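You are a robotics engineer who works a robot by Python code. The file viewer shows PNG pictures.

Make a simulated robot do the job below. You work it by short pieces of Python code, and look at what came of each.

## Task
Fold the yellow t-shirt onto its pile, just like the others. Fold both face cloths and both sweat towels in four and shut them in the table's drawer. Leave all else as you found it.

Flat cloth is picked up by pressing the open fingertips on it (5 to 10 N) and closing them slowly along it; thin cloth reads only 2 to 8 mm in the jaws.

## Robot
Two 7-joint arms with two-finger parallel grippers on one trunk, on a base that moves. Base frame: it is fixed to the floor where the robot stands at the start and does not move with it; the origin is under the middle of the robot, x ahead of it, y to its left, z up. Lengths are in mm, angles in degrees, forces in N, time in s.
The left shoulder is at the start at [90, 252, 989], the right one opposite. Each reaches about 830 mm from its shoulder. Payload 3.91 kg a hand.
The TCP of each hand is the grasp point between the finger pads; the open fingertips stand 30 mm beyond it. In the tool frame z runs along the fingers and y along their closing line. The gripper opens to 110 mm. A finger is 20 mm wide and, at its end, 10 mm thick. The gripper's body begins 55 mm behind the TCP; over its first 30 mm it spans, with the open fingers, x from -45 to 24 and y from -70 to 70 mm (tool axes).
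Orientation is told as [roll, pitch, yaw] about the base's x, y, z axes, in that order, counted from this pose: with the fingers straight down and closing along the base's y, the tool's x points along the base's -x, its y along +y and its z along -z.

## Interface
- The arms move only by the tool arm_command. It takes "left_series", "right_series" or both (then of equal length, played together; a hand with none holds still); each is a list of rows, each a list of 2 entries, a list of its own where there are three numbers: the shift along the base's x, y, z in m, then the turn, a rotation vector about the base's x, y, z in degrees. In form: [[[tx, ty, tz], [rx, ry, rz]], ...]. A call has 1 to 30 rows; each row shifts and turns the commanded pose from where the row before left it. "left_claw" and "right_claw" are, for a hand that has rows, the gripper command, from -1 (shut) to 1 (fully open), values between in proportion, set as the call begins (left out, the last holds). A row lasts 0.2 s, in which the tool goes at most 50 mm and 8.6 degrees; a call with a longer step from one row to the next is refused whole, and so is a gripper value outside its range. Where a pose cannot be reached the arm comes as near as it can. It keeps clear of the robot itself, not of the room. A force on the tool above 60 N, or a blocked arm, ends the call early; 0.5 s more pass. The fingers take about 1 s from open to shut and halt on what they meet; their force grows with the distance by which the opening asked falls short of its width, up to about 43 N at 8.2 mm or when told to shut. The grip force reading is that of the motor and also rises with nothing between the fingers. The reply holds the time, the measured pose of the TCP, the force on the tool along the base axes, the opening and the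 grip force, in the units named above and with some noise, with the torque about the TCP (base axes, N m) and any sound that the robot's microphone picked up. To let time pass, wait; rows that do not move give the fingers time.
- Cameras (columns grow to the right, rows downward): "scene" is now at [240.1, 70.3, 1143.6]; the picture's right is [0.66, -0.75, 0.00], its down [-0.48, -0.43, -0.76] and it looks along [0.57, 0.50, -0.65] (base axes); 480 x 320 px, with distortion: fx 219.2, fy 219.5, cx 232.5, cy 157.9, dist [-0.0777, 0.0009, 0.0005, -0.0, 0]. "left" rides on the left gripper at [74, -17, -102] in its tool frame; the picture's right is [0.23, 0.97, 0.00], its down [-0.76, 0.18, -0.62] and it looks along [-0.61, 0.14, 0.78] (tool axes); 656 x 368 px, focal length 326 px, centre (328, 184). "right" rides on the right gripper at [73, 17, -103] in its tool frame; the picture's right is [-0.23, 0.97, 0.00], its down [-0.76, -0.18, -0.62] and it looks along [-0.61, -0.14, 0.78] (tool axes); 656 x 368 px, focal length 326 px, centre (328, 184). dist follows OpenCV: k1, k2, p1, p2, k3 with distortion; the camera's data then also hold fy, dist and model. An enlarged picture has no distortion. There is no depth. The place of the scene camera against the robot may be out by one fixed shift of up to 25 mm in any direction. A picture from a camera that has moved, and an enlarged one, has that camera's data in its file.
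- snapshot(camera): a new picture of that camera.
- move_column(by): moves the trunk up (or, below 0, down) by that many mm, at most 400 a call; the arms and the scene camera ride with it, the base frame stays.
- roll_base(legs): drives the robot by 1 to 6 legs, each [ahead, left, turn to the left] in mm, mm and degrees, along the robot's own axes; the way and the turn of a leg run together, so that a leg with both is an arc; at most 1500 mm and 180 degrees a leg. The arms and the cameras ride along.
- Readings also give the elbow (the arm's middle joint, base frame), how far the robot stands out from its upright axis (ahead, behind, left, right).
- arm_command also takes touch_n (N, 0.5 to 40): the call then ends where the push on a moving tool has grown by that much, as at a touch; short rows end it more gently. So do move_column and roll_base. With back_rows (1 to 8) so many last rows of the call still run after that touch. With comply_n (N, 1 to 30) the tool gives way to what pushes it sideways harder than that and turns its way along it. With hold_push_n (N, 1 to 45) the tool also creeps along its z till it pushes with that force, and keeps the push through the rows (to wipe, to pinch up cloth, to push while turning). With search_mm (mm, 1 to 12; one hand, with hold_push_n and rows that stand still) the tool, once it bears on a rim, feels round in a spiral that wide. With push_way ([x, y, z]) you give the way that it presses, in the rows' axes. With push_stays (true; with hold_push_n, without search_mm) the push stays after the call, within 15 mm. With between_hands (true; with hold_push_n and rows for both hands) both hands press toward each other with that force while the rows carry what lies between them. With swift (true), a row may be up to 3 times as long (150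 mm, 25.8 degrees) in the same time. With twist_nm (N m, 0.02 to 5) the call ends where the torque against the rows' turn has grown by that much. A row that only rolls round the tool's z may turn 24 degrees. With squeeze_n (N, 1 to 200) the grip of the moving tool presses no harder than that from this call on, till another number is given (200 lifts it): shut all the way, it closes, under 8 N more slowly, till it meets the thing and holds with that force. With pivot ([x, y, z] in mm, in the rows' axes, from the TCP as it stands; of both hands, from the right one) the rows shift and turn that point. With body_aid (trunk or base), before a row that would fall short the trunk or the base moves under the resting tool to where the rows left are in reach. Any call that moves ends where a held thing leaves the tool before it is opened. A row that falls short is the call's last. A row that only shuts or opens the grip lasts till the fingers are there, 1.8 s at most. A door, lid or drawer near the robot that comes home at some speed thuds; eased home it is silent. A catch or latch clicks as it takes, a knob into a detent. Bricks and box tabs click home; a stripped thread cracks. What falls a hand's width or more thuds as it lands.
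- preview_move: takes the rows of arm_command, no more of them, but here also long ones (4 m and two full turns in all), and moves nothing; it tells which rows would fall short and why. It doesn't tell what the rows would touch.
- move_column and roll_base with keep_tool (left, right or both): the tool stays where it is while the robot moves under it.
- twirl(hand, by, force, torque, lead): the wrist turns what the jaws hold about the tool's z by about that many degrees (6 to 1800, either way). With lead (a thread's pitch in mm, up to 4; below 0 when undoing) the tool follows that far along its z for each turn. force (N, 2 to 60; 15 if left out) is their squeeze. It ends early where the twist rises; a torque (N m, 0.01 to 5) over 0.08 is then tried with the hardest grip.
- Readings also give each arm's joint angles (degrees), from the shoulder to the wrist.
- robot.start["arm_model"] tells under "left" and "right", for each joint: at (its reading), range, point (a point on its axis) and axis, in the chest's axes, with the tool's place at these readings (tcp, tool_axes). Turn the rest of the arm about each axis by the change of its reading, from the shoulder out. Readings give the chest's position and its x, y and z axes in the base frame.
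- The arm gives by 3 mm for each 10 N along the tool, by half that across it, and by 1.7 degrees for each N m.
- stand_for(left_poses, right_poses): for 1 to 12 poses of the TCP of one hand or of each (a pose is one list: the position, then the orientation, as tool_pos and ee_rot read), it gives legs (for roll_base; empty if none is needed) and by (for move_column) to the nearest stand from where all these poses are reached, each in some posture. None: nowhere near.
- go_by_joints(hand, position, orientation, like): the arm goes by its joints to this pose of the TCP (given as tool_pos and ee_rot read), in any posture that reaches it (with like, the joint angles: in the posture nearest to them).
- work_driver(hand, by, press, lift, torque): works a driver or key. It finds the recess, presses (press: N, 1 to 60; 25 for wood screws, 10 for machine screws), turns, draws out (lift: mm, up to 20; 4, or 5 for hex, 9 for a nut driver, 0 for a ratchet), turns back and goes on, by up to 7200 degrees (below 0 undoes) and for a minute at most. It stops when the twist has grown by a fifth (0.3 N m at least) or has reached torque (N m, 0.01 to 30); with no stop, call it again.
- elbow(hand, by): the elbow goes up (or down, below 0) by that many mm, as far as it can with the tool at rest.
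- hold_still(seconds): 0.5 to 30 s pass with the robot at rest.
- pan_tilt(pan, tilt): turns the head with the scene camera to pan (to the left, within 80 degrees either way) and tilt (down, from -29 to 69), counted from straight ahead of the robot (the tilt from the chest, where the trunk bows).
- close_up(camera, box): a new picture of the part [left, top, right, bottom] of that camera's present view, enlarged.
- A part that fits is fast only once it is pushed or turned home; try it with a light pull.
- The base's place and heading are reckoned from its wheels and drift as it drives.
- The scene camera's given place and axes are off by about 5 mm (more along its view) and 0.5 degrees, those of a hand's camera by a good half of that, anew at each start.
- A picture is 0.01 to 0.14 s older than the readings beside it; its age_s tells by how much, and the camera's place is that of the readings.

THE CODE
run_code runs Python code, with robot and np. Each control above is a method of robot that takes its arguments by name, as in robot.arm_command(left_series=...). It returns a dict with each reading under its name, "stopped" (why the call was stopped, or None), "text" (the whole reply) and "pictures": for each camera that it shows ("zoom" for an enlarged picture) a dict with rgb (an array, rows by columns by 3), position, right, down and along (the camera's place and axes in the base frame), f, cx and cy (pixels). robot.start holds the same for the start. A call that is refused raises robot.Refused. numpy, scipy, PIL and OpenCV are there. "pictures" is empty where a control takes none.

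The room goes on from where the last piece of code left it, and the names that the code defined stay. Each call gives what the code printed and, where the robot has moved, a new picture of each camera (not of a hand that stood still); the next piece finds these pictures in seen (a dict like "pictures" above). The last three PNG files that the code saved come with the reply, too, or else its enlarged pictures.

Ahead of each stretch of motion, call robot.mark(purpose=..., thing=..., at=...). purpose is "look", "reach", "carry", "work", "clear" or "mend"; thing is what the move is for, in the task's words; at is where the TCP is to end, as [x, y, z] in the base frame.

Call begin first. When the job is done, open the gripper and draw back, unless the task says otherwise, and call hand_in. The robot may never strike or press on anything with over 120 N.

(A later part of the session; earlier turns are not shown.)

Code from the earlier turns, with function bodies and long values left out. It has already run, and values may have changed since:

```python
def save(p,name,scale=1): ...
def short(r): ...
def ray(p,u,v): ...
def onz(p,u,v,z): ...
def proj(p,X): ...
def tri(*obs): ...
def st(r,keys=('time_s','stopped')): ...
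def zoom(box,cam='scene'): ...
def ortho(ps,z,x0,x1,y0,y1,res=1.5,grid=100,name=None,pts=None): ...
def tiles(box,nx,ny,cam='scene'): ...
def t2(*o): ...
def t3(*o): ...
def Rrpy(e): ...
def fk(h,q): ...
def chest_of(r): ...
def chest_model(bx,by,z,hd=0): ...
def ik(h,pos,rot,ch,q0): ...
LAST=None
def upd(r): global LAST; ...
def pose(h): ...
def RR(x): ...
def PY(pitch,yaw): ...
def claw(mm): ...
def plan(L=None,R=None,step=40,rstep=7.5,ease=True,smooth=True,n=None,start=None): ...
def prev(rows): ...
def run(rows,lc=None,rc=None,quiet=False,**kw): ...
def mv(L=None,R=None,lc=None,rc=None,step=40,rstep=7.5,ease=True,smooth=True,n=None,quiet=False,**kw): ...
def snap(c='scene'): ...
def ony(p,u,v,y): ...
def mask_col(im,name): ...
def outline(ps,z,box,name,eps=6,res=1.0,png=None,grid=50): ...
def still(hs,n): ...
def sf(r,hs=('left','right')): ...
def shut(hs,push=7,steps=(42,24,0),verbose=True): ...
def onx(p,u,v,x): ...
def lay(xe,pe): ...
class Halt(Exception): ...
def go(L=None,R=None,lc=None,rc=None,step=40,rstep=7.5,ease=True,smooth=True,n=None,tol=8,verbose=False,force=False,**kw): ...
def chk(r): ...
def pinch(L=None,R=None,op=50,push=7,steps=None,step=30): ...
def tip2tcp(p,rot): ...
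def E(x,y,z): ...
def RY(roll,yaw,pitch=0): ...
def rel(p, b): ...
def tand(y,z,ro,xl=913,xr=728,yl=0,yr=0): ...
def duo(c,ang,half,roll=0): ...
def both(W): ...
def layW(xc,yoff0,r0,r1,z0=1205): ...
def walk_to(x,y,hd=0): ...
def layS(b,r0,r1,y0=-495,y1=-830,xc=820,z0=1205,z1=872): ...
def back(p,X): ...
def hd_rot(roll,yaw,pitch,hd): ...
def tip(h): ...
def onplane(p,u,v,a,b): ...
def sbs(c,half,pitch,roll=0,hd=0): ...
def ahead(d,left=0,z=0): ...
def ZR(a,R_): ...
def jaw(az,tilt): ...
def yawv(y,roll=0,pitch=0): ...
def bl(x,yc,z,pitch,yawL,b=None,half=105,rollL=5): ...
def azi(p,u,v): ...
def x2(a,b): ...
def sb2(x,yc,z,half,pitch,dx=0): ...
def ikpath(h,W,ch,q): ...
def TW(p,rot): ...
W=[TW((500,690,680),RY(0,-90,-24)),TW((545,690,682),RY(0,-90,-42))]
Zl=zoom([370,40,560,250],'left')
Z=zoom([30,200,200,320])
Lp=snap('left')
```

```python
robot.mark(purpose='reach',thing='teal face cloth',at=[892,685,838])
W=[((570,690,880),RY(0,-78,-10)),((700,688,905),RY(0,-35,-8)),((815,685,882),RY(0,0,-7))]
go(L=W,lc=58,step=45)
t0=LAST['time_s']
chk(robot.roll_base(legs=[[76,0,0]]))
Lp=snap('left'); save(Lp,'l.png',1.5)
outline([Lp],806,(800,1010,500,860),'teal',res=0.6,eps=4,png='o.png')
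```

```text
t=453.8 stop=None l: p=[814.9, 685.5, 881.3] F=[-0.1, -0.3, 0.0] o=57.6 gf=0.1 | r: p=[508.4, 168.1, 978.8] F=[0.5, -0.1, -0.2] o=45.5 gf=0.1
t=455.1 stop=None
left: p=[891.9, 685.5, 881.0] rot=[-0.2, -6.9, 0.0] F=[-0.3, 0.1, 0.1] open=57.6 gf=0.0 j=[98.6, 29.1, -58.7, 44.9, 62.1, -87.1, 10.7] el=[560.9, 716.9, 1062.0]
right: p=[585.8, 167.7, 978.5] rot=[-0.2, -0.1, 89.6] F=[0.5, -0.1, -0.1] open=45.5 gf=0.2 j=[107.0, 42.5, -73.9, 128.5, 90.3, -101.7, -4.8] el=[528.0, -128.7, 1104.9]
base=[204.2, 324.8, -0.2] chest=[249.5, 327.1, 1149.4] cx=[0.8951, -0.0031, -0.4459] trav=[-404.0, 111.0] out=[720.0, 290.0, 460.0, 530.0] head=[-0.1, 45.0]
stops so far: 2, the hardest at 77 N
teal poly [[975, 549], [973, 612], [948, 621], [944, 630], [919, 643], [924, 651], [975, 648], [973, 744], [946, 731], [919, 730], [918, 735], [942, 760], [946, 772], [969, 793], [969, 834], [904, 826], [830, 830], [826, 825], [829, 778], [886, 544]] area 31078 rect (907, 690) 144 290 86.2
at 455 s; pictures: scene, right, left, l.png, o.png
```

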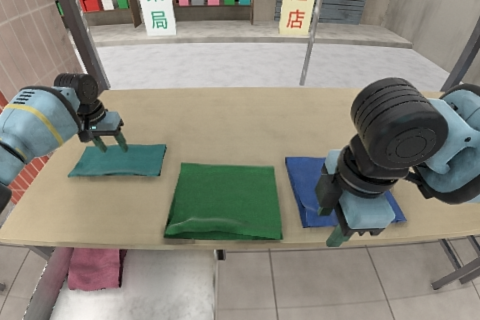

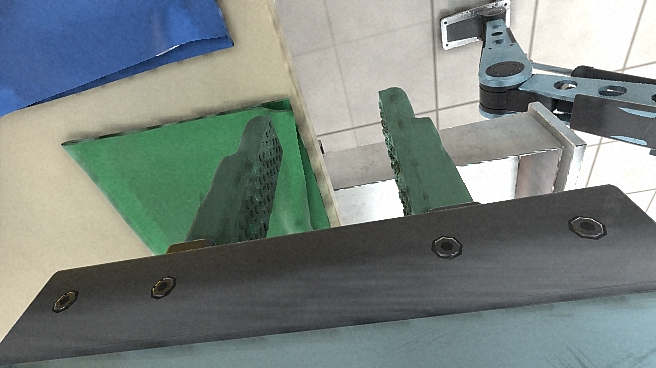

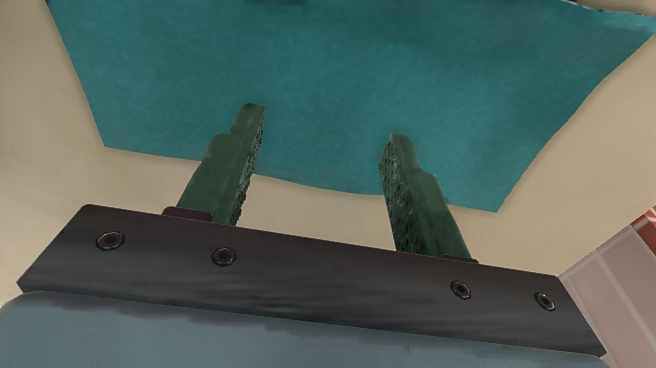

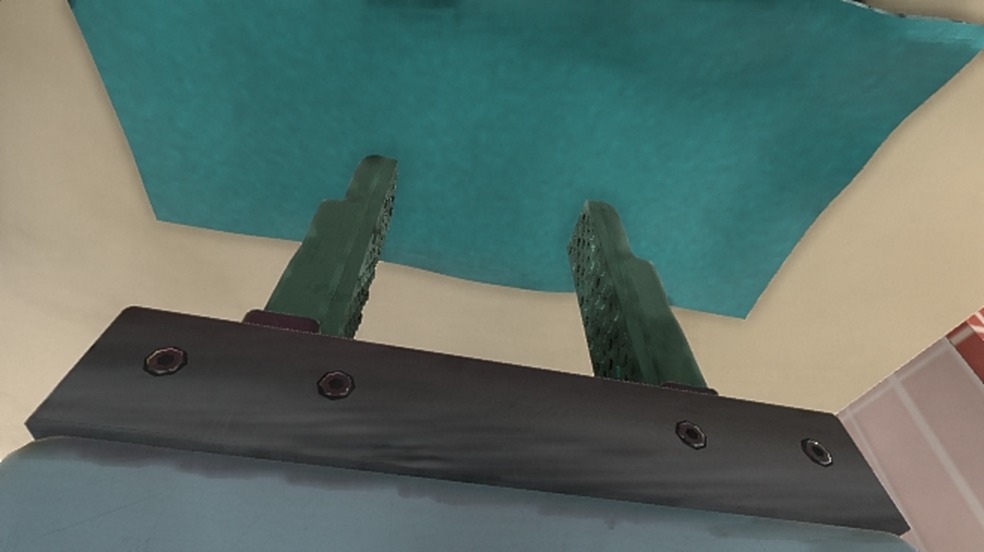

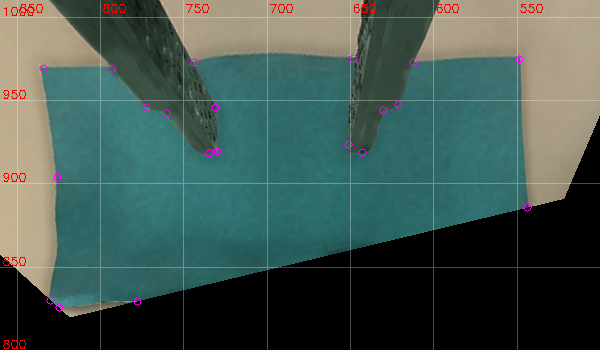

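```python
R0=RY(0,2,-5)
pinch(L=[TW((892,692,815),R0)],op=60)
print(LAST['left_opening'],LAST['left_tool_pos'])
robot.mark(purpose='work',thing='teal face cloth',at=[840,700,985])
W=[TW((885,692,875),R0),TW((868,692,945),RY(0,0,-6)),TW((862,695,968),RY(0,-40,-10)),TW((860,700,966),RY(0,-75,-20)),TW((858,700,956),RY(0,-90,-35))]
go(L=W,step=25,rstep=7)
Z=zoom([40,90,190,200]); save(Z,'z.png',2)
```

```text
t=456.0 stop=None l: p=[889.3, 691.6, 844.7] F=[-0.3, -0.2, 0.2] o=60.7 gf=0.2 | r: p=[585.5, 167.5, 978.8] F=[0.6, 0.0, -0.2] o=45.5 gf=0.1
t=457.0 stop=None l: p=[889.2, 691.9, 839.8] F=[-1.4, 0.4, 6.0] o=57.8 gf=1.0
t=459.9 stop=None l: p=[890.4, 690.6, 839.4] F=[0.4, -1.4, 7.2] o=10.6 gf=37.7
10.6 [890.4, 690.6, 839.4]
t=464.5 stop=None l: p=[840.0, 701.1, 976.7] F=[-1.8, 0.0, 0.4] o=7.9 gf=26.5 | r: p=[585.8, 167.8, 978.7] F=[0.2, 0.3, -0.5] o=45.5 gf=0.0
at 465 s; pictures: scene, left, z.png
```

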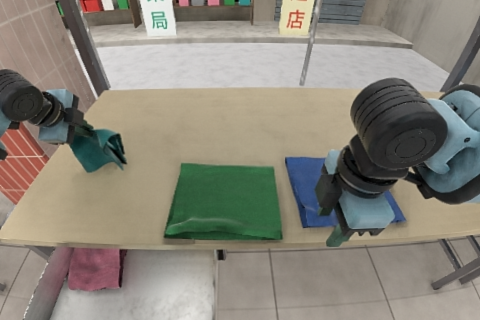

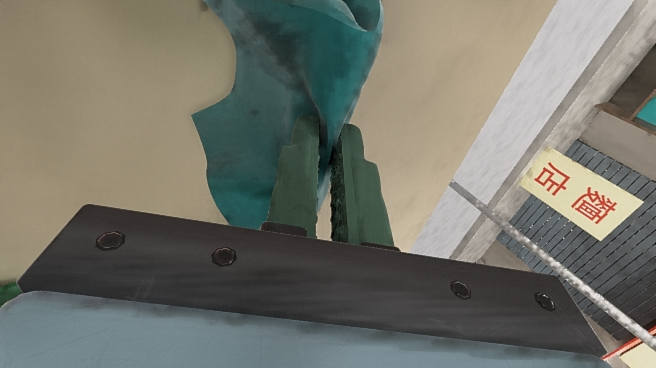

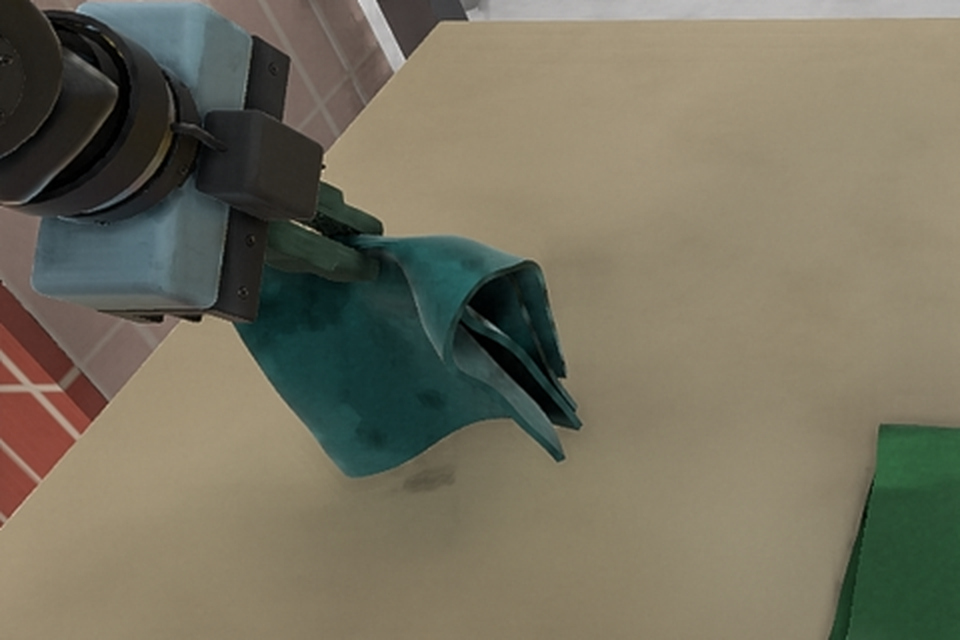

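```python
robot.mark(purpose='carry',thing='teal face cloth',at=[640,700,825])
W=[TW((845,700,930),RY(0,-90,-38)),TW((812,700,890),RY(0,-90,-43)),TW((772,700,848),RY(0,-90,-47)),TW((735,700,820),RY(0,-90,-50)),TW((695,700,815),RY(0,-90,-56)),TW((665,700,815),RY(0,-90,-68))]
go(L=W,step=16,rstep=7)
Z=zoom([40,150,170,260]); save(Z,'z.png',2)
ortho([Z],815,620,860,560,860,res=0.4,grid=50,name='o.png')
```

```text
t=469.2 stop=None l: p=[637.0, 699.9, 825.9] F=[-2.8, 0.1, 1.7] o=7.9 gf=25.9 | r: p=[585.8, 167.8, 978.7] F=[0.7, 0.0, -0.1] o=45.5 gf=0.0
at 469 s; pictures: scene, left, z.png, o.png
```

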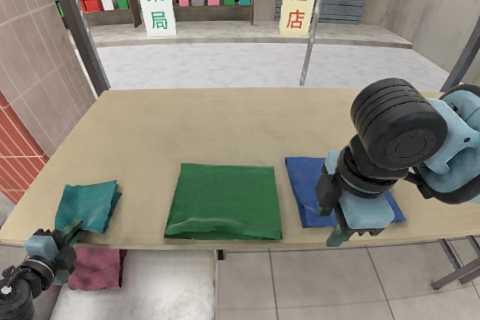

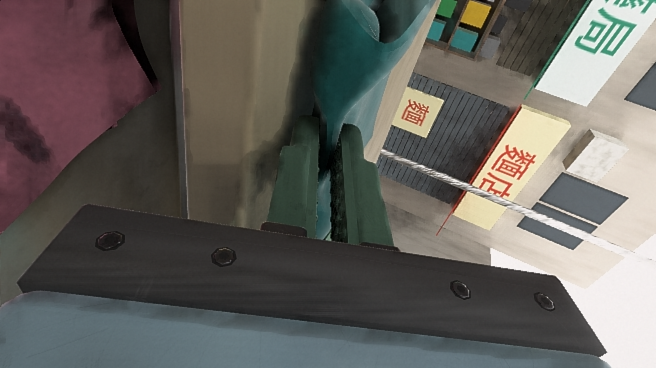

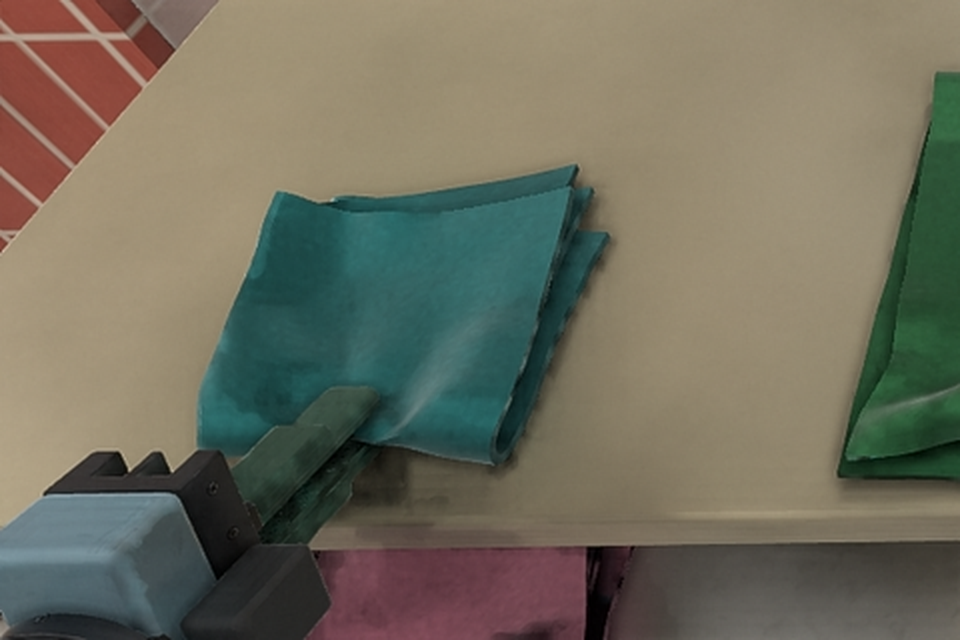

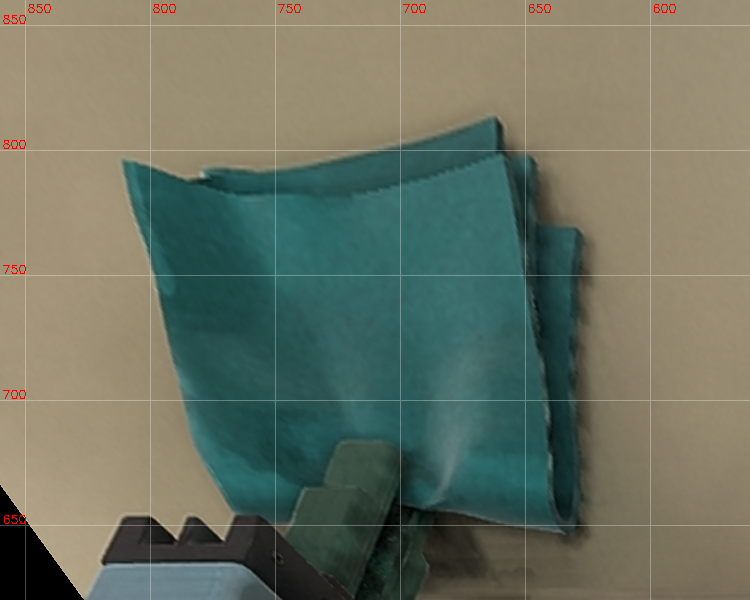

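```python
chk(robot.roll_base(legs=[[-108,0,0]]))
W=[TW((520,696,820),RY(0,-90,-74)),TW((484,694,828),RY(0,-90,-76))]
go(L=W,step=18,rstep=7)
Z=zoom([20,170,215,300]); save(Z,'z.png',2); Lp=snap('left')
```

```text
t=470.7 stop=None
left: p=[527.8, 700.7, 826.4] rot=[67.8, -0.3, -89.9] F=[-3.2, -0.1, 1.3] open=7.9 gf=25.2 j=[38.1, 80.5, -61.1, 128.4, -36.5, -50.6, 20.4] el=[191.1, 903.8, 1065.0]
right: p=[476.4, 168.4, 979.2] rot=[-0.3, -0.1, 89.6] F=[0.5, 0.2, -0.1] open=45.5 gf=0.0 j=[106.9, 42.5, -74.0, 128.4, 90.2, -101.7, -4.8] el=[418.9, -129.0, 1105.9]
base=[95.8, 327.4, -0.2] chest=[139.2, 327.8, 1150.2] cx=[0.8963, -0.0029, -0.4434] trav=[-404.0, 110.0] out=[460.0, 290.0, 650.0, 530.0] head=[-0.1, 44.9]
stops so far: 2, the hardest at 77 N
t=472.5 stop=None l: p=[455.1, 693.8, 834.8] F=[-3.0, 0.2, 1.4] o=7.7 gf=25.9 | r: p=[476.9, 168.4, 978.8] F=[0.5, 0.1, 0.0] o=45.5 gf=0.0
at 473 s; pictures: scene, right, left, z.png
```

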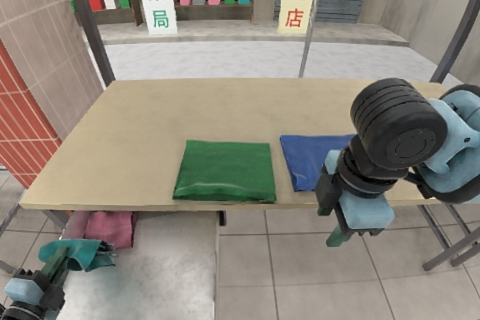

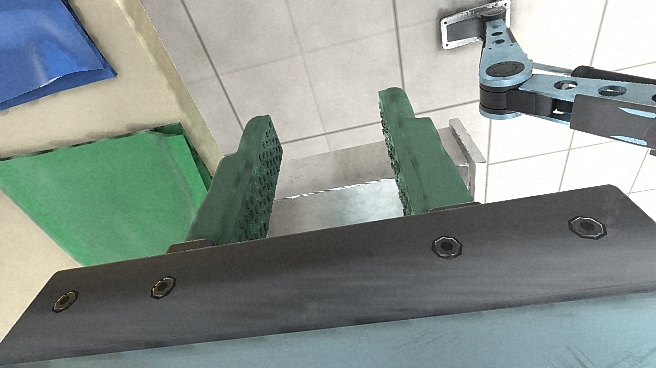

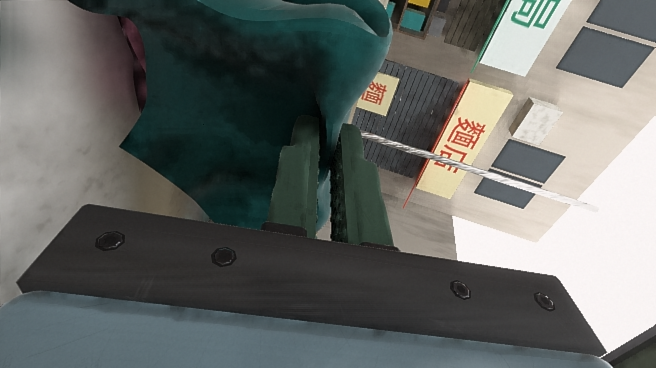

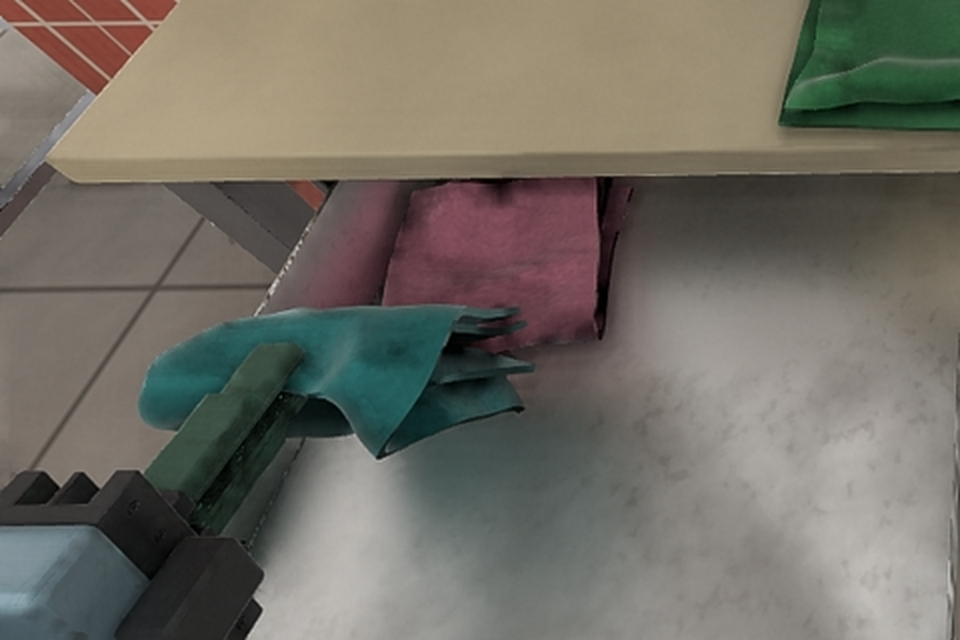

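```python
print('c4',t3((Z,522,408,2),(Lp,120,147,1)))
robot.mark(purpose='carry',thing='teal face cloth',at=[436,694,714])
W=[TW((525,694,822),RY(0,-90,-73)),TW((556,694,808),RY(0,-90,-68))]
go(L=W,step=20)
W=[TW((535,694,780),RY(0,-90,-56)),TW((506,694,746),RY(0,-90,-36)),TW((474,694,710),RY(0,-90,-15)),TW((438,694,684),RY(0,-90,-1))]
go(L=W,step=14,rstep=6)
Z=zoom([30,190,200,310]); save(Z,'z.png',2)
```

```text
c4 (array([502.7, 633.6, 703.7]), [6.9, 6.9])
t=474.8 stop=None l: p=[528.6, 693.7, 819.3] F=[-3.1, 0.3, 1.7] o=7.7 gf=25.9 | r: p=[476.8, 168.4, 978.8] F=[0.6, 0.0, 0.0] o=45.5 gf=0.1
t=477.9 stop=None l: p=[437.2, 694.6, 714.8] F=[0.4, -0.1, 0.3] o=7.4 gf=23.6 | r: p=[476.8, 168.4, 978.8] F=[0.6, -0.4, 0.0] o=45.5 gf=0.0
at 478 s; pictures: scene, left, z.png
```

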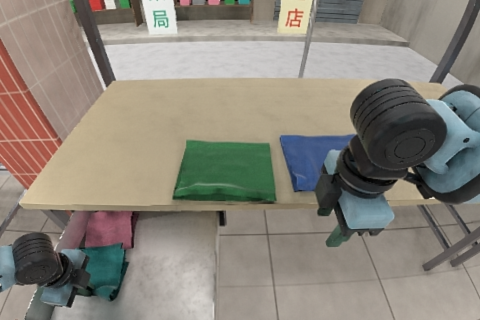

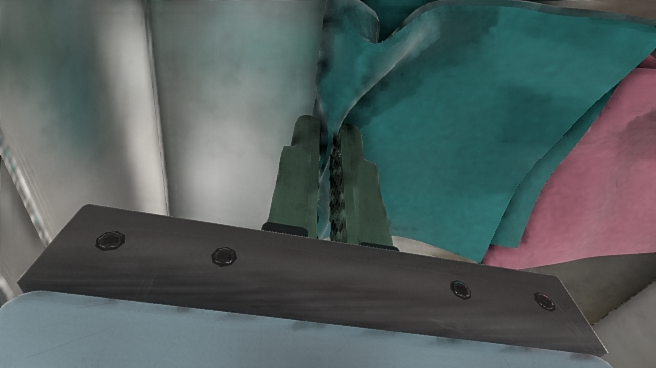

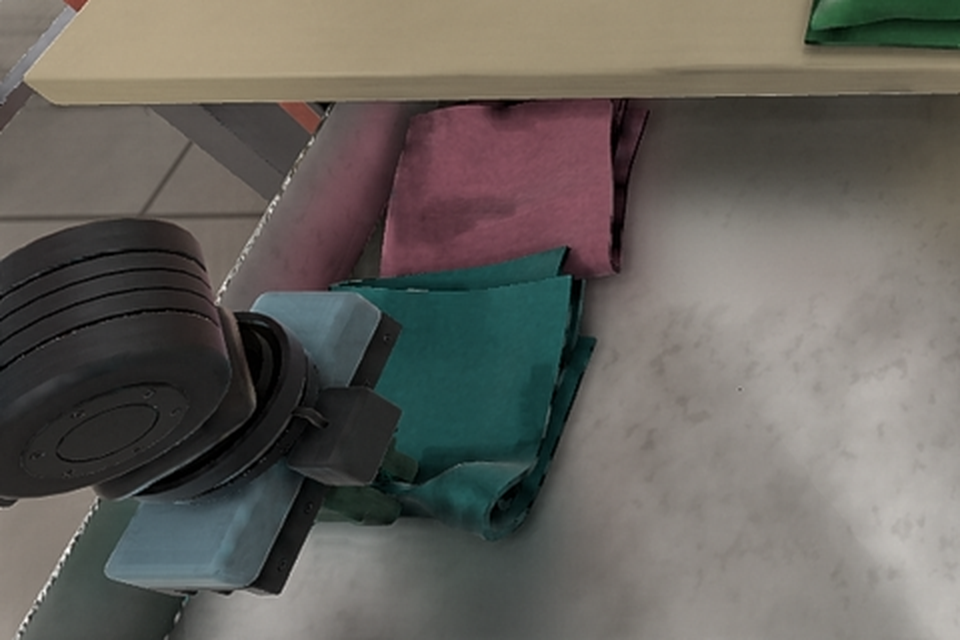

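```python
robot.mark(purpose='clear',thing='teal face cloth',at=[500,660,900])
go(L=[TW((438,694,690),RY(0,-90,-1))],lc=32,n=4)
go(L=[TW((440,694,740),RY(0,-90,0)),TW((470,680,830),RY(0,-95,0))],step=35)
Z=zoom([30,190,200,310]); save(Z,'z.png',2); Lp=snap('left'); save(Lp,'l.png',1.5)
ortho([Lp],682,370,720,560,820,res=0.5,grid=50,name='o.png')
```

```text
t=478.8 stop=None l: p=[437.7, 694.4, 719.5] F=[-0.2, -0.1, 0.3] o=32.2 gf=0.2 | r: p=[476.8, 168.3, 978.8] F=[0.4, -0.2, -0.1] o=45.5 gf=0.1
t=480.4 stop=None l: p=[470.0, 679.5, 860.9] F=[-0.1, -0.1, 0.0] o=32.2 gf=0.1 | r: p=[476.8, 168.3, 978.8] F=[0.2, 0.1, -0.1] o=45.5 gf=0.1
at 480 s; pictures: scene, left, z.png, l.png, o.png
```

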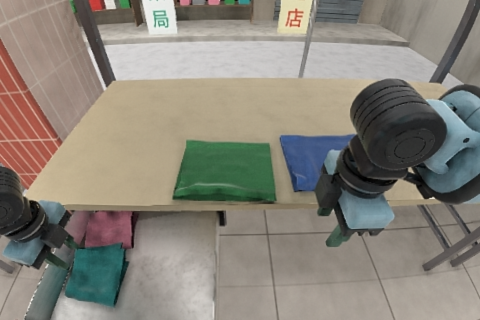

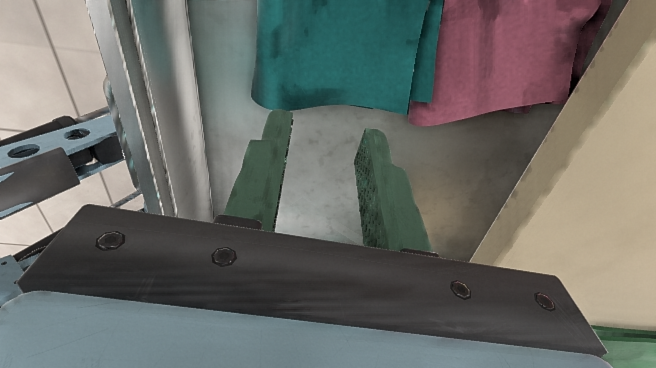

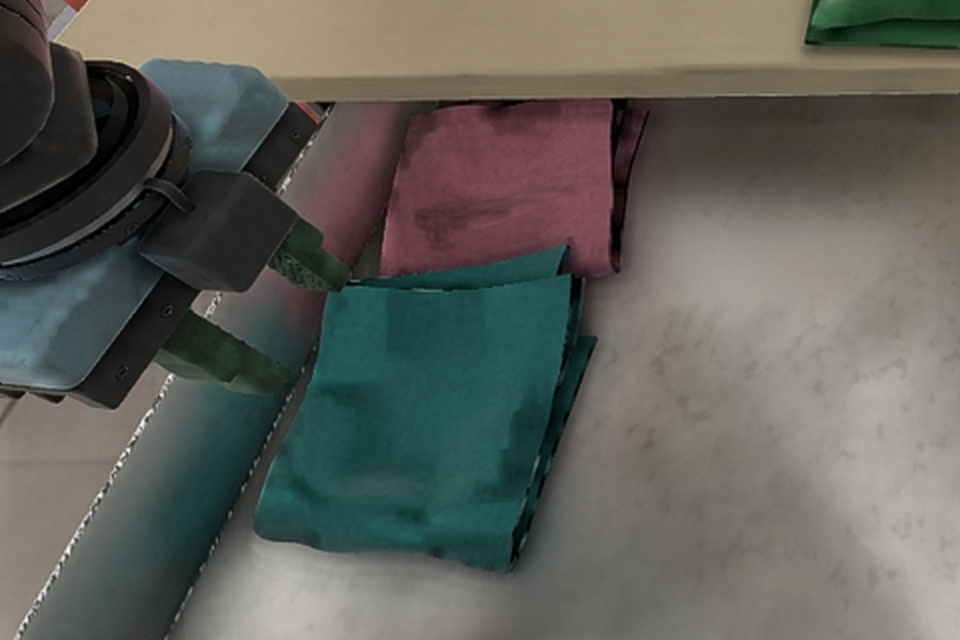

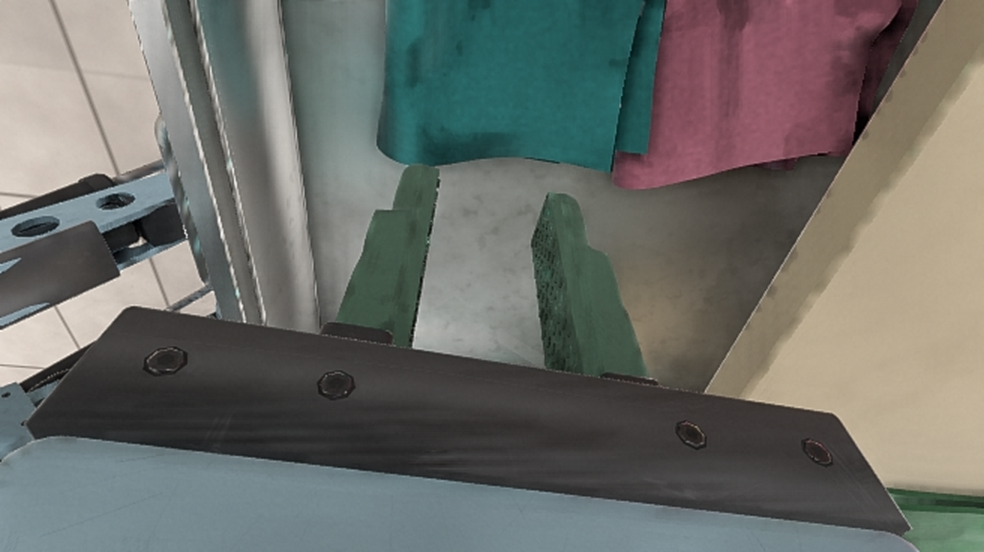

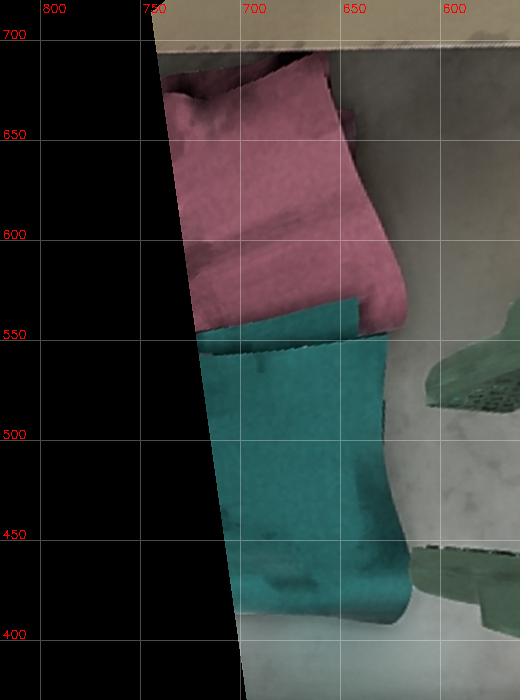

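```python
Zg=zoom([160,125,290,212]); save(Zg,'zg.png',2)
Zd=zoom([30,200,230,320])
outline([Zg],806,(620,910,160,510),'green',res=0.5,eps=4,png='o.png')
S=snap()
ortho([S,Zd],668,380,720,330,830,res=0.6,grid=50,name='od.png')
ql=[100,20,-85,60,85,-86,-135]; qr=[95,11,-77,98,70,-101,82]
for bx,by in ((215,327),(228,327),(215,290)):
    ch=chest_model(bx,by,1149)
    for pt in (0,-5):
        print(bx,by,pt,ik('left',tip2tcp((848,335,808),RY(0,-180,pt)),RY(0,-180,pt),ch,ql),ik('right',tip2tcp((678,335,808),RY(0,0,0)),RY(0,0,0),ch,qr))
```

```text
green poly [[888, 484], [644, 486], [639, 209], [869, 201], [876, 399]] area 66836 rect (762, 345) 286 247 2.0
215 327 0 (array([ 101.,  -17.,  -87.,   11.,   82.,  -81., -152.]), 0.7, array([ 567.,  453., 1082.])) (array([ 89.,  10., -80.,  88.,  67., -94.,  75.]), 0.0, array([ 572.,   45., 1017.]))
215 327 -5 (array([ 101.,   -5.,  -89.,   37.,   78.,  -78., -137.]), 0.0, array([ 585.,  518., 1075.])) (array([ 89.,  10., -80.,  88.,  67., -94.,  75.]), 0.0, array([ 572.,   45., 1017.]))
228 327 0 (array([ 100.,   -7.,  -88.,   32.,   81.,  -82., -140.]), 0.0, array([ 596.,  506., 1076.])) (array([ 89.,  11., -81.,  91.,  67., -95.,  77.]), 0.0, array([ 584.,   41., 1015.]))
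228 327 -5 (array([ 100.,   -2.,  -89.,   45.,   77.,  -79., -132.]), 0.0, array([ 601.,  538., 1073.])) (array([ 89.,  11., -81.,  91.,  67., -95.,  77.]), 0.0, array([ 584.,   41., 1015.]))
215 290 0 (array([ 101.,   -3.,  -88.,   33.,   81.,  -82., -143.]), 0.0, array([ 587.,  493., 1076.])) (array([ 90.,   4., -81.,  82.,  67., -94.,  75.]), 0.0, array([ 574.,   44., 1020.]))
215 290 -5 (array([ 100.,    2.,  -89.,   46.,   78.,  -79., -135.]), 0.0, array([ 590.,  525., 1074.])) (array([ 90.,   4., -81.,  82.,  67., -94.,  75.]), 0.0, array([ 574.,   44., 1020.]))
at 480 s; pictures: zg.png, o.png, od.png
```

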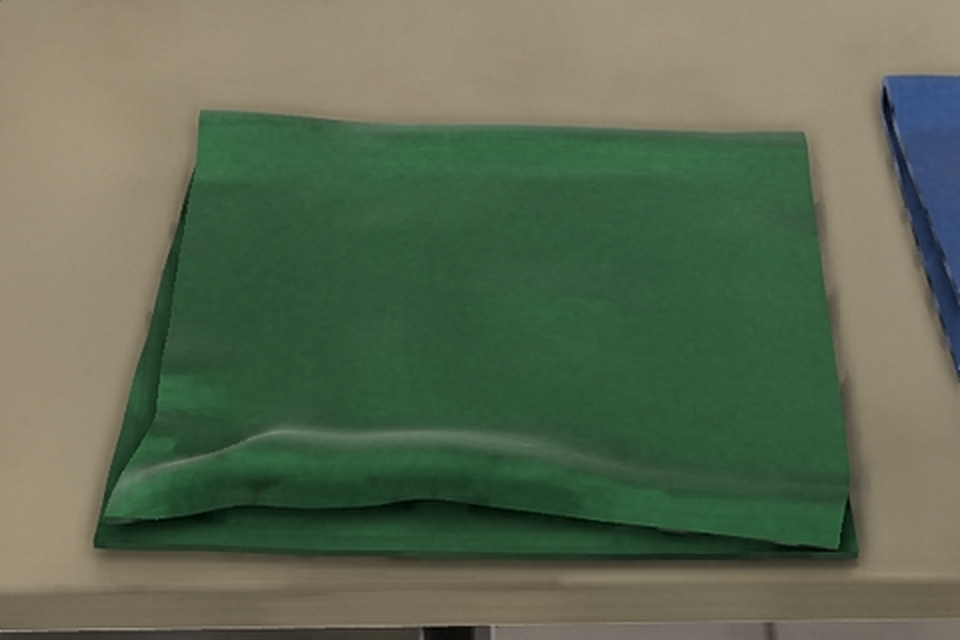

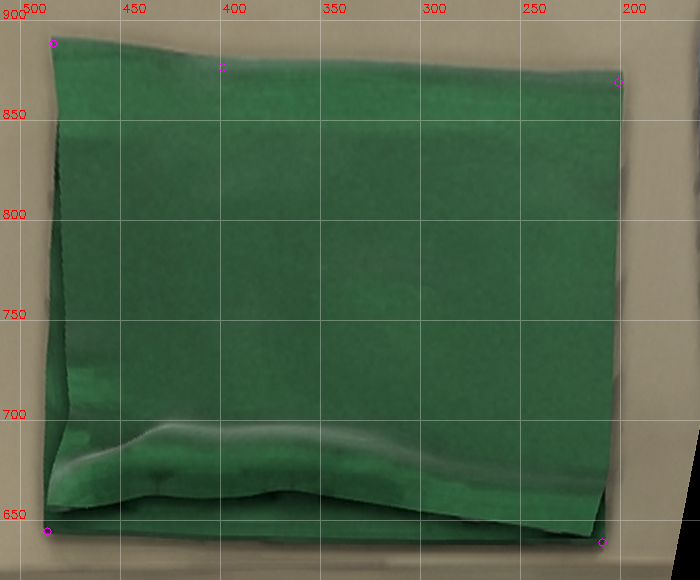

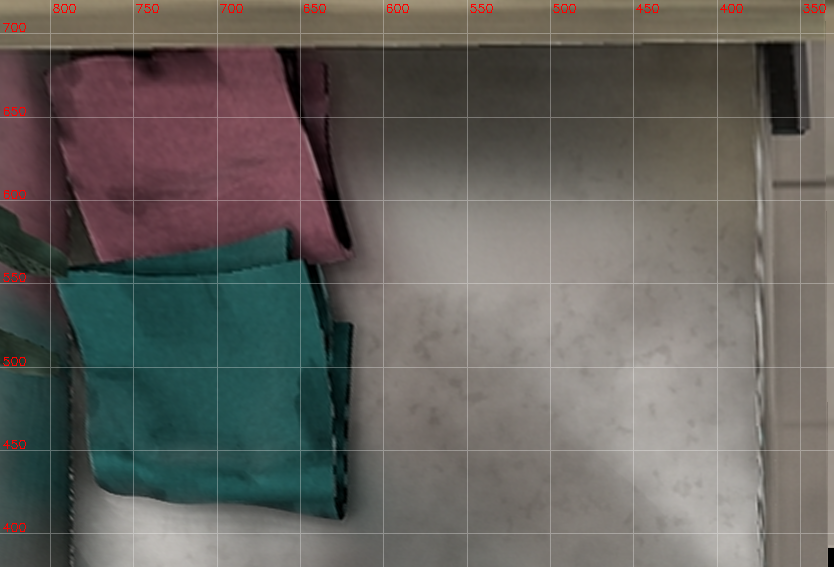

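```python
robot.mark(purpose='reach',thing='green sweat towel',at=[845,335,838])
RL=RY(0,-180,-3); RRr=RY(0,0,0)
L=[((590,560,905),RY(0,-130,0)),((690,400,915),RY(0,-168,-2)),TW((717,335,868),RL)]
R=[((500,230,950),RY(0,55,0)),((530,310,915),RY(0,14,0)),TW((542,335,868),RRr)]
go(L=L,R=R,lc=60,rc=60,step=45)
chk(robot.roll_base(legs=[[128,0,0]]))
Lp=snap('left'); Rp=snap('right')
ortho([Lp],806,620,920,160,520,res=0.6,grid=50,name='ol.png'); ortho([Rp],806,620,920,160,520,res=0.6,grid=50,name='or.png')
```

```text
t=483.6 stop=None l: p=[715.6, 335.8, 897.0] F=[-0.3, 0.2, 0.1] o=60.3 gf=0.0 | r: p=[542.0, 334.8, 897.7] F=[0.3, -0.1, -0.3] o=59.6 gf=0.1
t=485.4 stop=None
left: p=[842.8, 338.1, 897.4] rot=[0.2, 2.9, -179.8] F=[-0.1, -0.2, 0.4] open=60.3 gf=0.0 j=[102.4, 0.0, -71.8, 52.1, 65.7, -93.3, -131.1] el=[611.0, 551.1, 1070.0]
right: p=[669.2, 337.0, 898.0] rot=[-0.1, -0.3, 0.3] F=[0.3, 0.1, 0.0] open=59.6 gf=0.0 j=[99.8, 11.7, -80.1, 97.7, 74.4, -98.4, 83.2] el=[604.8, 37.9, 1051.1]
base=[222.4, 327.6, 0.1] chest=[267.2, 327.9, 1150.0] cx=[0.8962, 0.0007, -0.4436] trav=[-404.0, 110.0] out=[710.0, 290.0, 310.0, 350.0] head=[-0.1, 44.9]
stops so far: 2, the hardest at 77 N
at 485 s; pictures: scene, right, left, ol.png, or.png
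```

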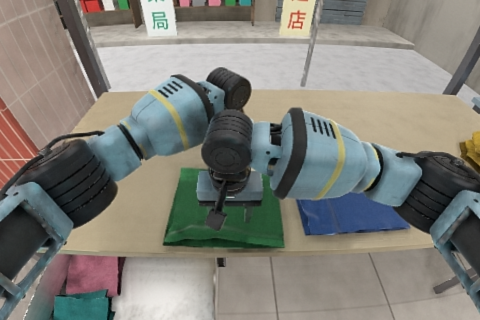

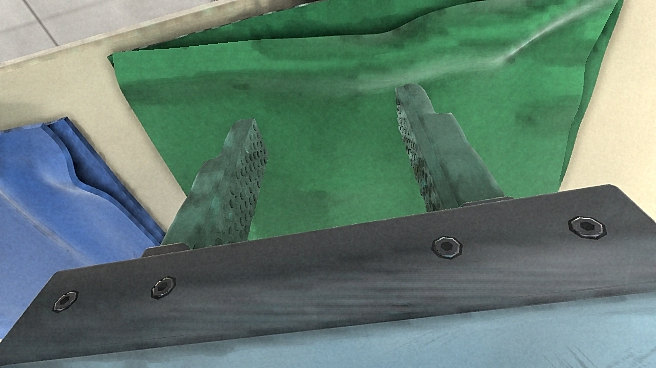

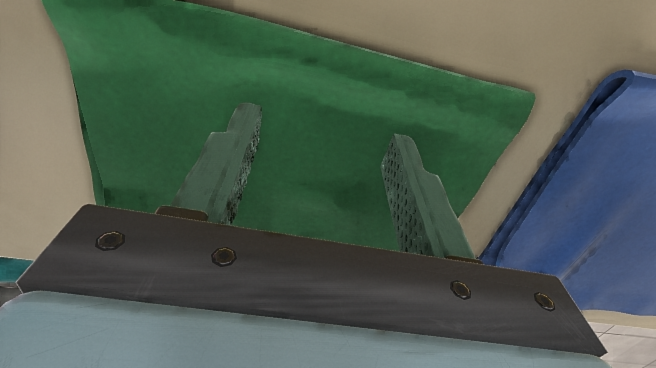

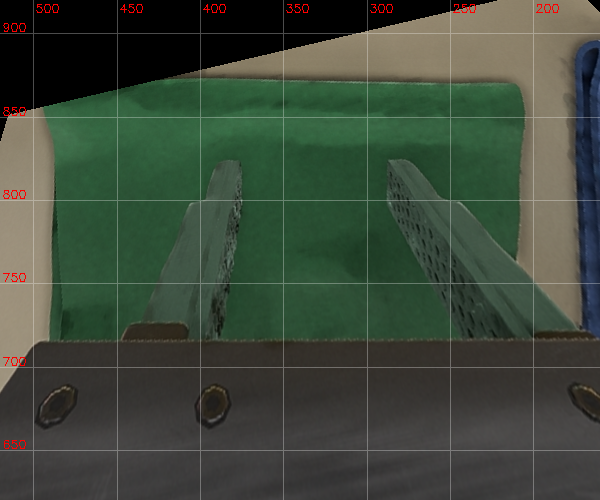

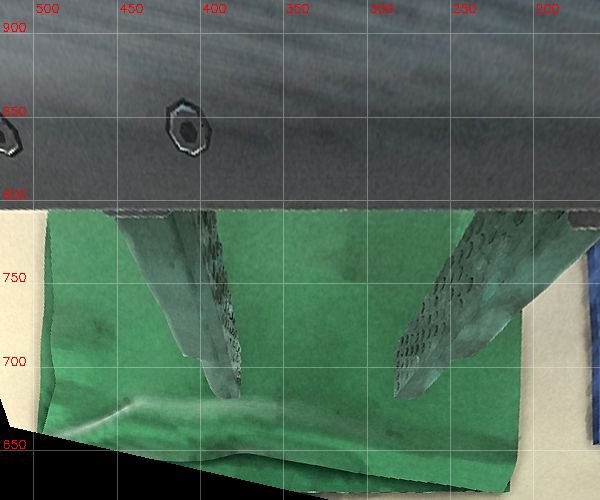

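```python
pinch(L=[TW((842,339,816),RL)],R=[TW((667,342,815),RRr)],op=62)
print(LAST['left_opening'],LAST['left_tool_pos'],LAST['right_opening'],LAST['right_tool_pos'])
robot.mark(purpose='work',thing='green sweat towel',at=[835,339,985])
L=[TW((840,339,880),RY(0,-180,-2)),TW((836,339,952),RY(0,-180,0))]
R=[TW((666,342,878),RRr),TW((663,342,950),RRr)]
go(L=L,R=R,step=25)
Z=zoom([150,130,320,243]); save(Z,'z.png',2)
```

```text
t=486.6 stop=None l: p=[841.3, 339.3, 845.7] F=[-0.2, -0.3, 0.4] o=60.3 gf=0.1 | r: p=[668.1, 342.1, 844.7] F=[0.6, -0.2, -0.3] o=62.6 gf=0.0
t=487.9 stop=None l: p=[841.5, 339.1, 838.8] F=[0.4, 0.5, 6.3] o=60.3 gf=0.1 | r: p=[667.6, 342.3, 837.2] F=[0.1, -0.6, 5.7] o=61.6 gf=0.1
t=491.1 stop=None l: p=[840.7, 337.7, 838.5] F=[-2.0, -1.0, 6.3] o=8.3 gf=29.0 | r: p=[668.3, 342.3, 837.3] F=[2.2, -0.2, 7.2] o=8.6 gf=37.5
8.3 [840.7, 337.7, 838.5] 8.6 [668.3, 342.3, 837.3]
t=492.9 stop=None l: p=[836.3, 340.0, 979.5] F=[-0.6, -0.3, -0.3] o=8.3 gf=29.2 | r: p=[662.9, 341.2, 977.2] F=[1.0, -0.2, -0.6] o=8.6 gf=37.8
at 493 s; pictures: scene, right, left, z.png
```

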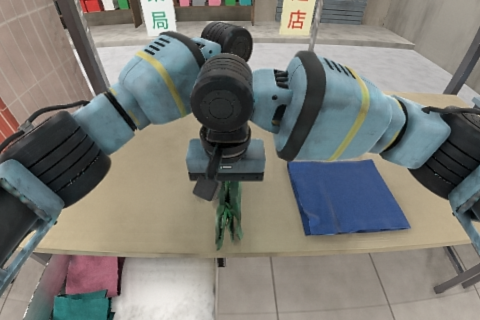

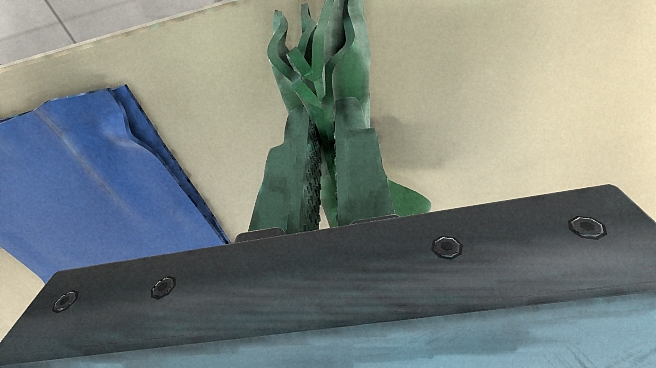

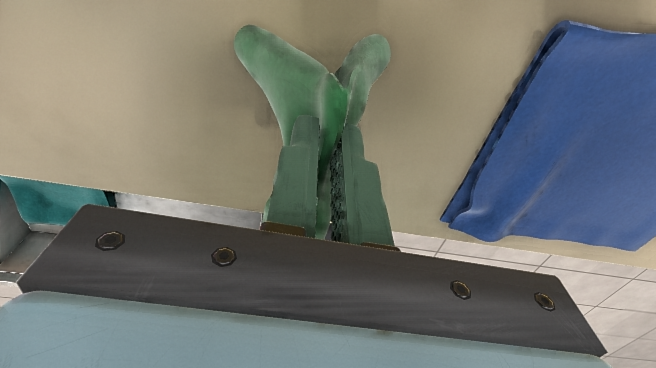

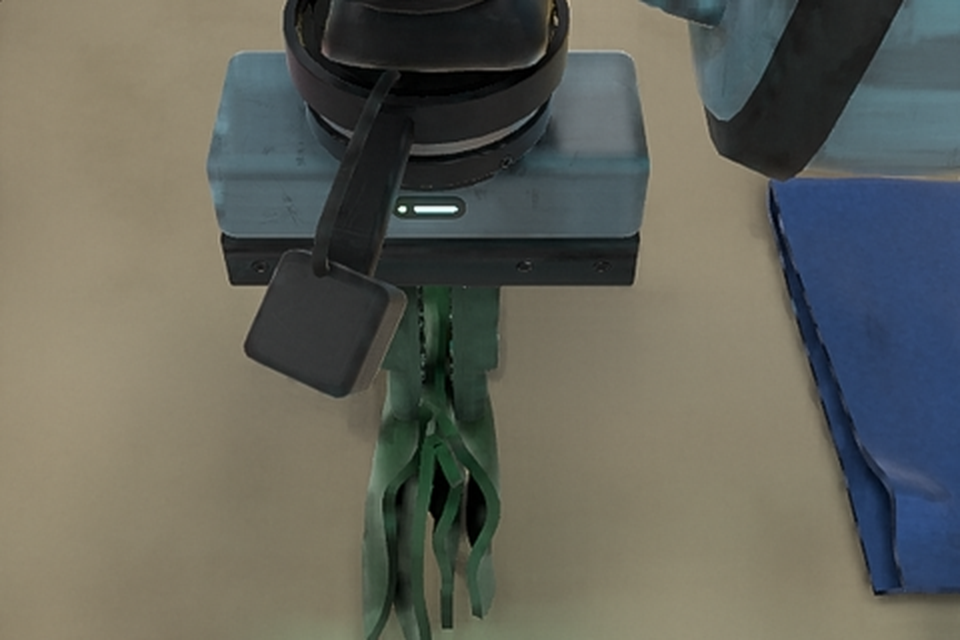

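```python
robot.mark(purpose='carry',thing='green sweat towel',at=[560,596,830])
def D2(c,ang,half,pitch=0):
    d=np.array([np.cos(np.radians(ang)),np.sin(np.radians(ang)),0])*half
    a=RY(0,-180+ang,pitch); b=RY(0,ang,pitch)
    return TW(np.array(c)+d,a),TW(np.array(c)-d,b)
W=[D2((748,365,958),15,86),D2((744,400,960),35,85.5),D2((738,445,960),58,85),D2((734,485,960),78,85,-2),D2((732,510,958),90,85,-5)]
go(**both(W),step=30,rstep=7)
chk(robot.roll_base(legs=[[-165,0,0]]))
S=snap(); save(S,'s.png',2)
```

```text
t=496.8 stop=None l: p=[729.4, 594.4, 986.9] F=[0.0, -2.1, -0.1] o=8.1 gf=28.5 | r: p=[728.8, 425.9, 987.5] F=[0.5, 2.0, -0.8] o=8.5 gf=37.5
t=498.9 stop=None
left: p=[560.4, 595.6, 986.4] rot=[4.9, -0.6, -90.0] F=[-0.3, -2.0, 0.2] open=8.1 gf=28.7 j=[105.8, 51.3, -70.5, 106.9, 83.3, -99.3, -36.6] el=[344.0, 822.9, 1110.0]
right: p=[560.1, 426.6, 987.0] rot=[-4.7, -0.2, 89.8] F=[0.3, 2.0, -0.7] open=8.5 gf=37.0 j=[115.2, -5.1, -82.2, 71.9, 81.9, -95.9, -13.5] el=[445.1, 136.0, 1140.0]
base=[48.8, 327.6, -0.0] chest=[98.6, 328.2, 1151.0] cx=[0.8964, 0.0015, -0.4432] trav=[-405.0, 109.0] out=[560.0, 290.0, 570.0, 310.0] head=[-0.1, 45.0]
stops so far: 2, the hardest at 77 N
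at 499 s; pictures: scene, right, left, s.png
```

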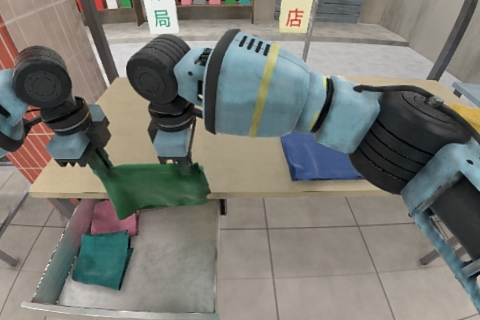

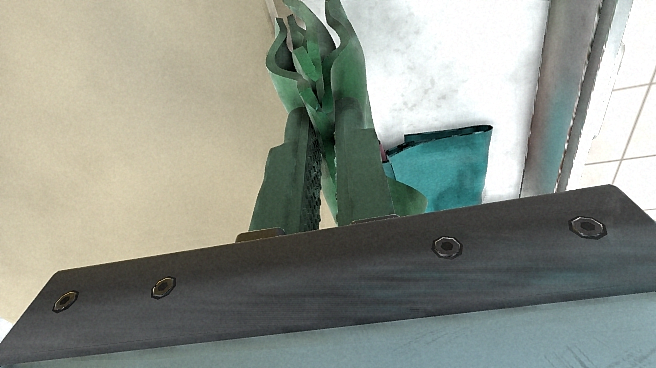

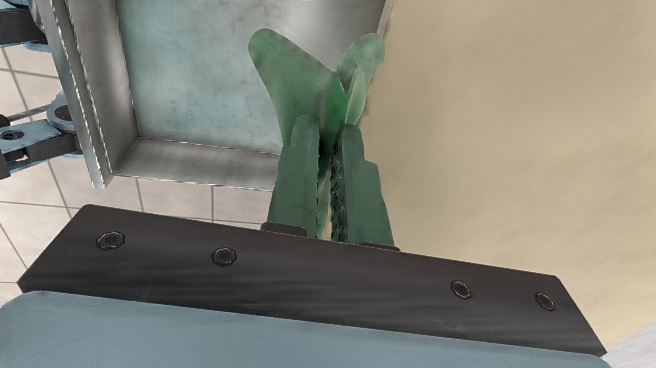

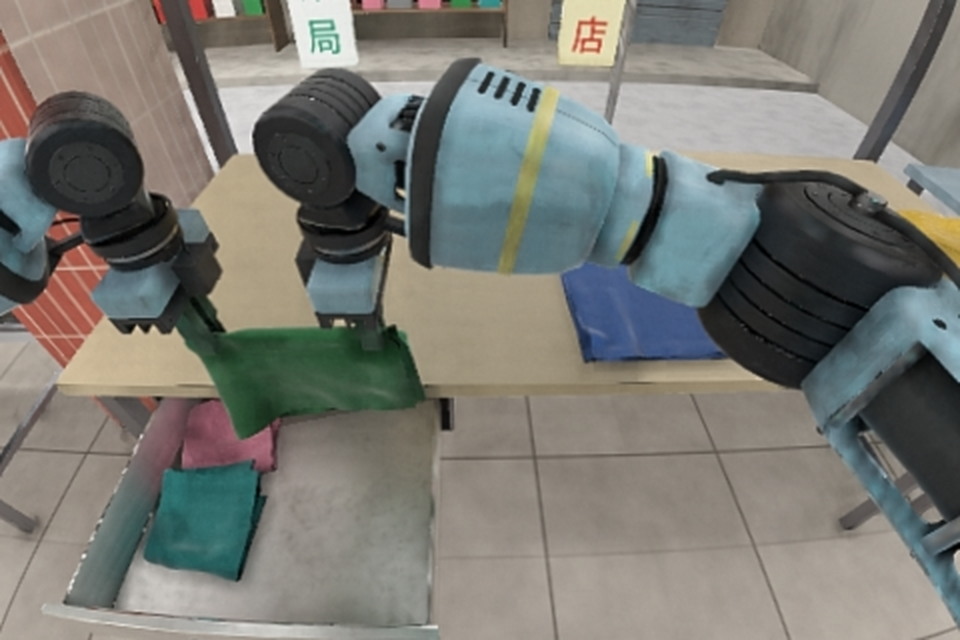

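```python
Zd=zoom([20,150,260,320]); Lp=snap('left'); Rp=snap('right')
ortho([Zd],668,380,720,330,830,res=0.6,grid=50,name='od.png')
print('table edge',[onz(S,u/2,v/2,802).round() for u,v in [(100,386),(500,386),(700,380)]])
print('rim',[onz(S,u/2,v/2,752).round() for u,v in [(436,420),(434,600)]],'front top in',[onz(S,u/2,v/2,765).round() for u,v in [(200,613),(420,624)]])
print('towel bottom',[onx(S,u/2,v/2,x) for (u,v,x) in [(424,403,560),(243,437,525),(395,325,562)]])
print('left cam: floor corner',onz(Lp,137,138,666).round(),'wall foot',onz(Lp,278,155,666).round(),'rim',onz(Lp,270,188,750).round(), 'front top',[onz(Lp,u,v,765).round() for u,v in [(104,186),(60,20)]],'table edge',onz(Lp,378,120,802).round())
print('right cam: front foot',[onz(Rp,u,v,666).round() for u,v in [(545,10),(522,195)]],'teal',[onz(Rp,u,v,675).round() for u,v in [(490,127),(405,135)]])
save(Zd,'z.png',2)
```

```text
table edge [array([619., 862., 802.]), array([627., 280., 802.]), array([635.,  -7., 802.])]
rim [array([604., 370., 752.]), array([375., 362., 752.])] front top in [array([351., 613., 765.]), array([350., 375., 765.])]
towel bottom [array([560., 377., 860.]), array([525., 593., 837.]), array([562., 397., 991.])]
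left cam: floor corner [356. 371. 666.] wall foot [557. 375. 666.] rim [549. 379. 750.] front top [array([352., 364., 765.]), array([352., 553., 765.])] table edge [642. 529. 802.]
right cam: front foot [array([349., 483., 666.]), array([340., 764., 666.])] teal [array([400., 619., 675.]), array([515., 611., 675.])]
at 502 s; pictures: od.png, z.png
```

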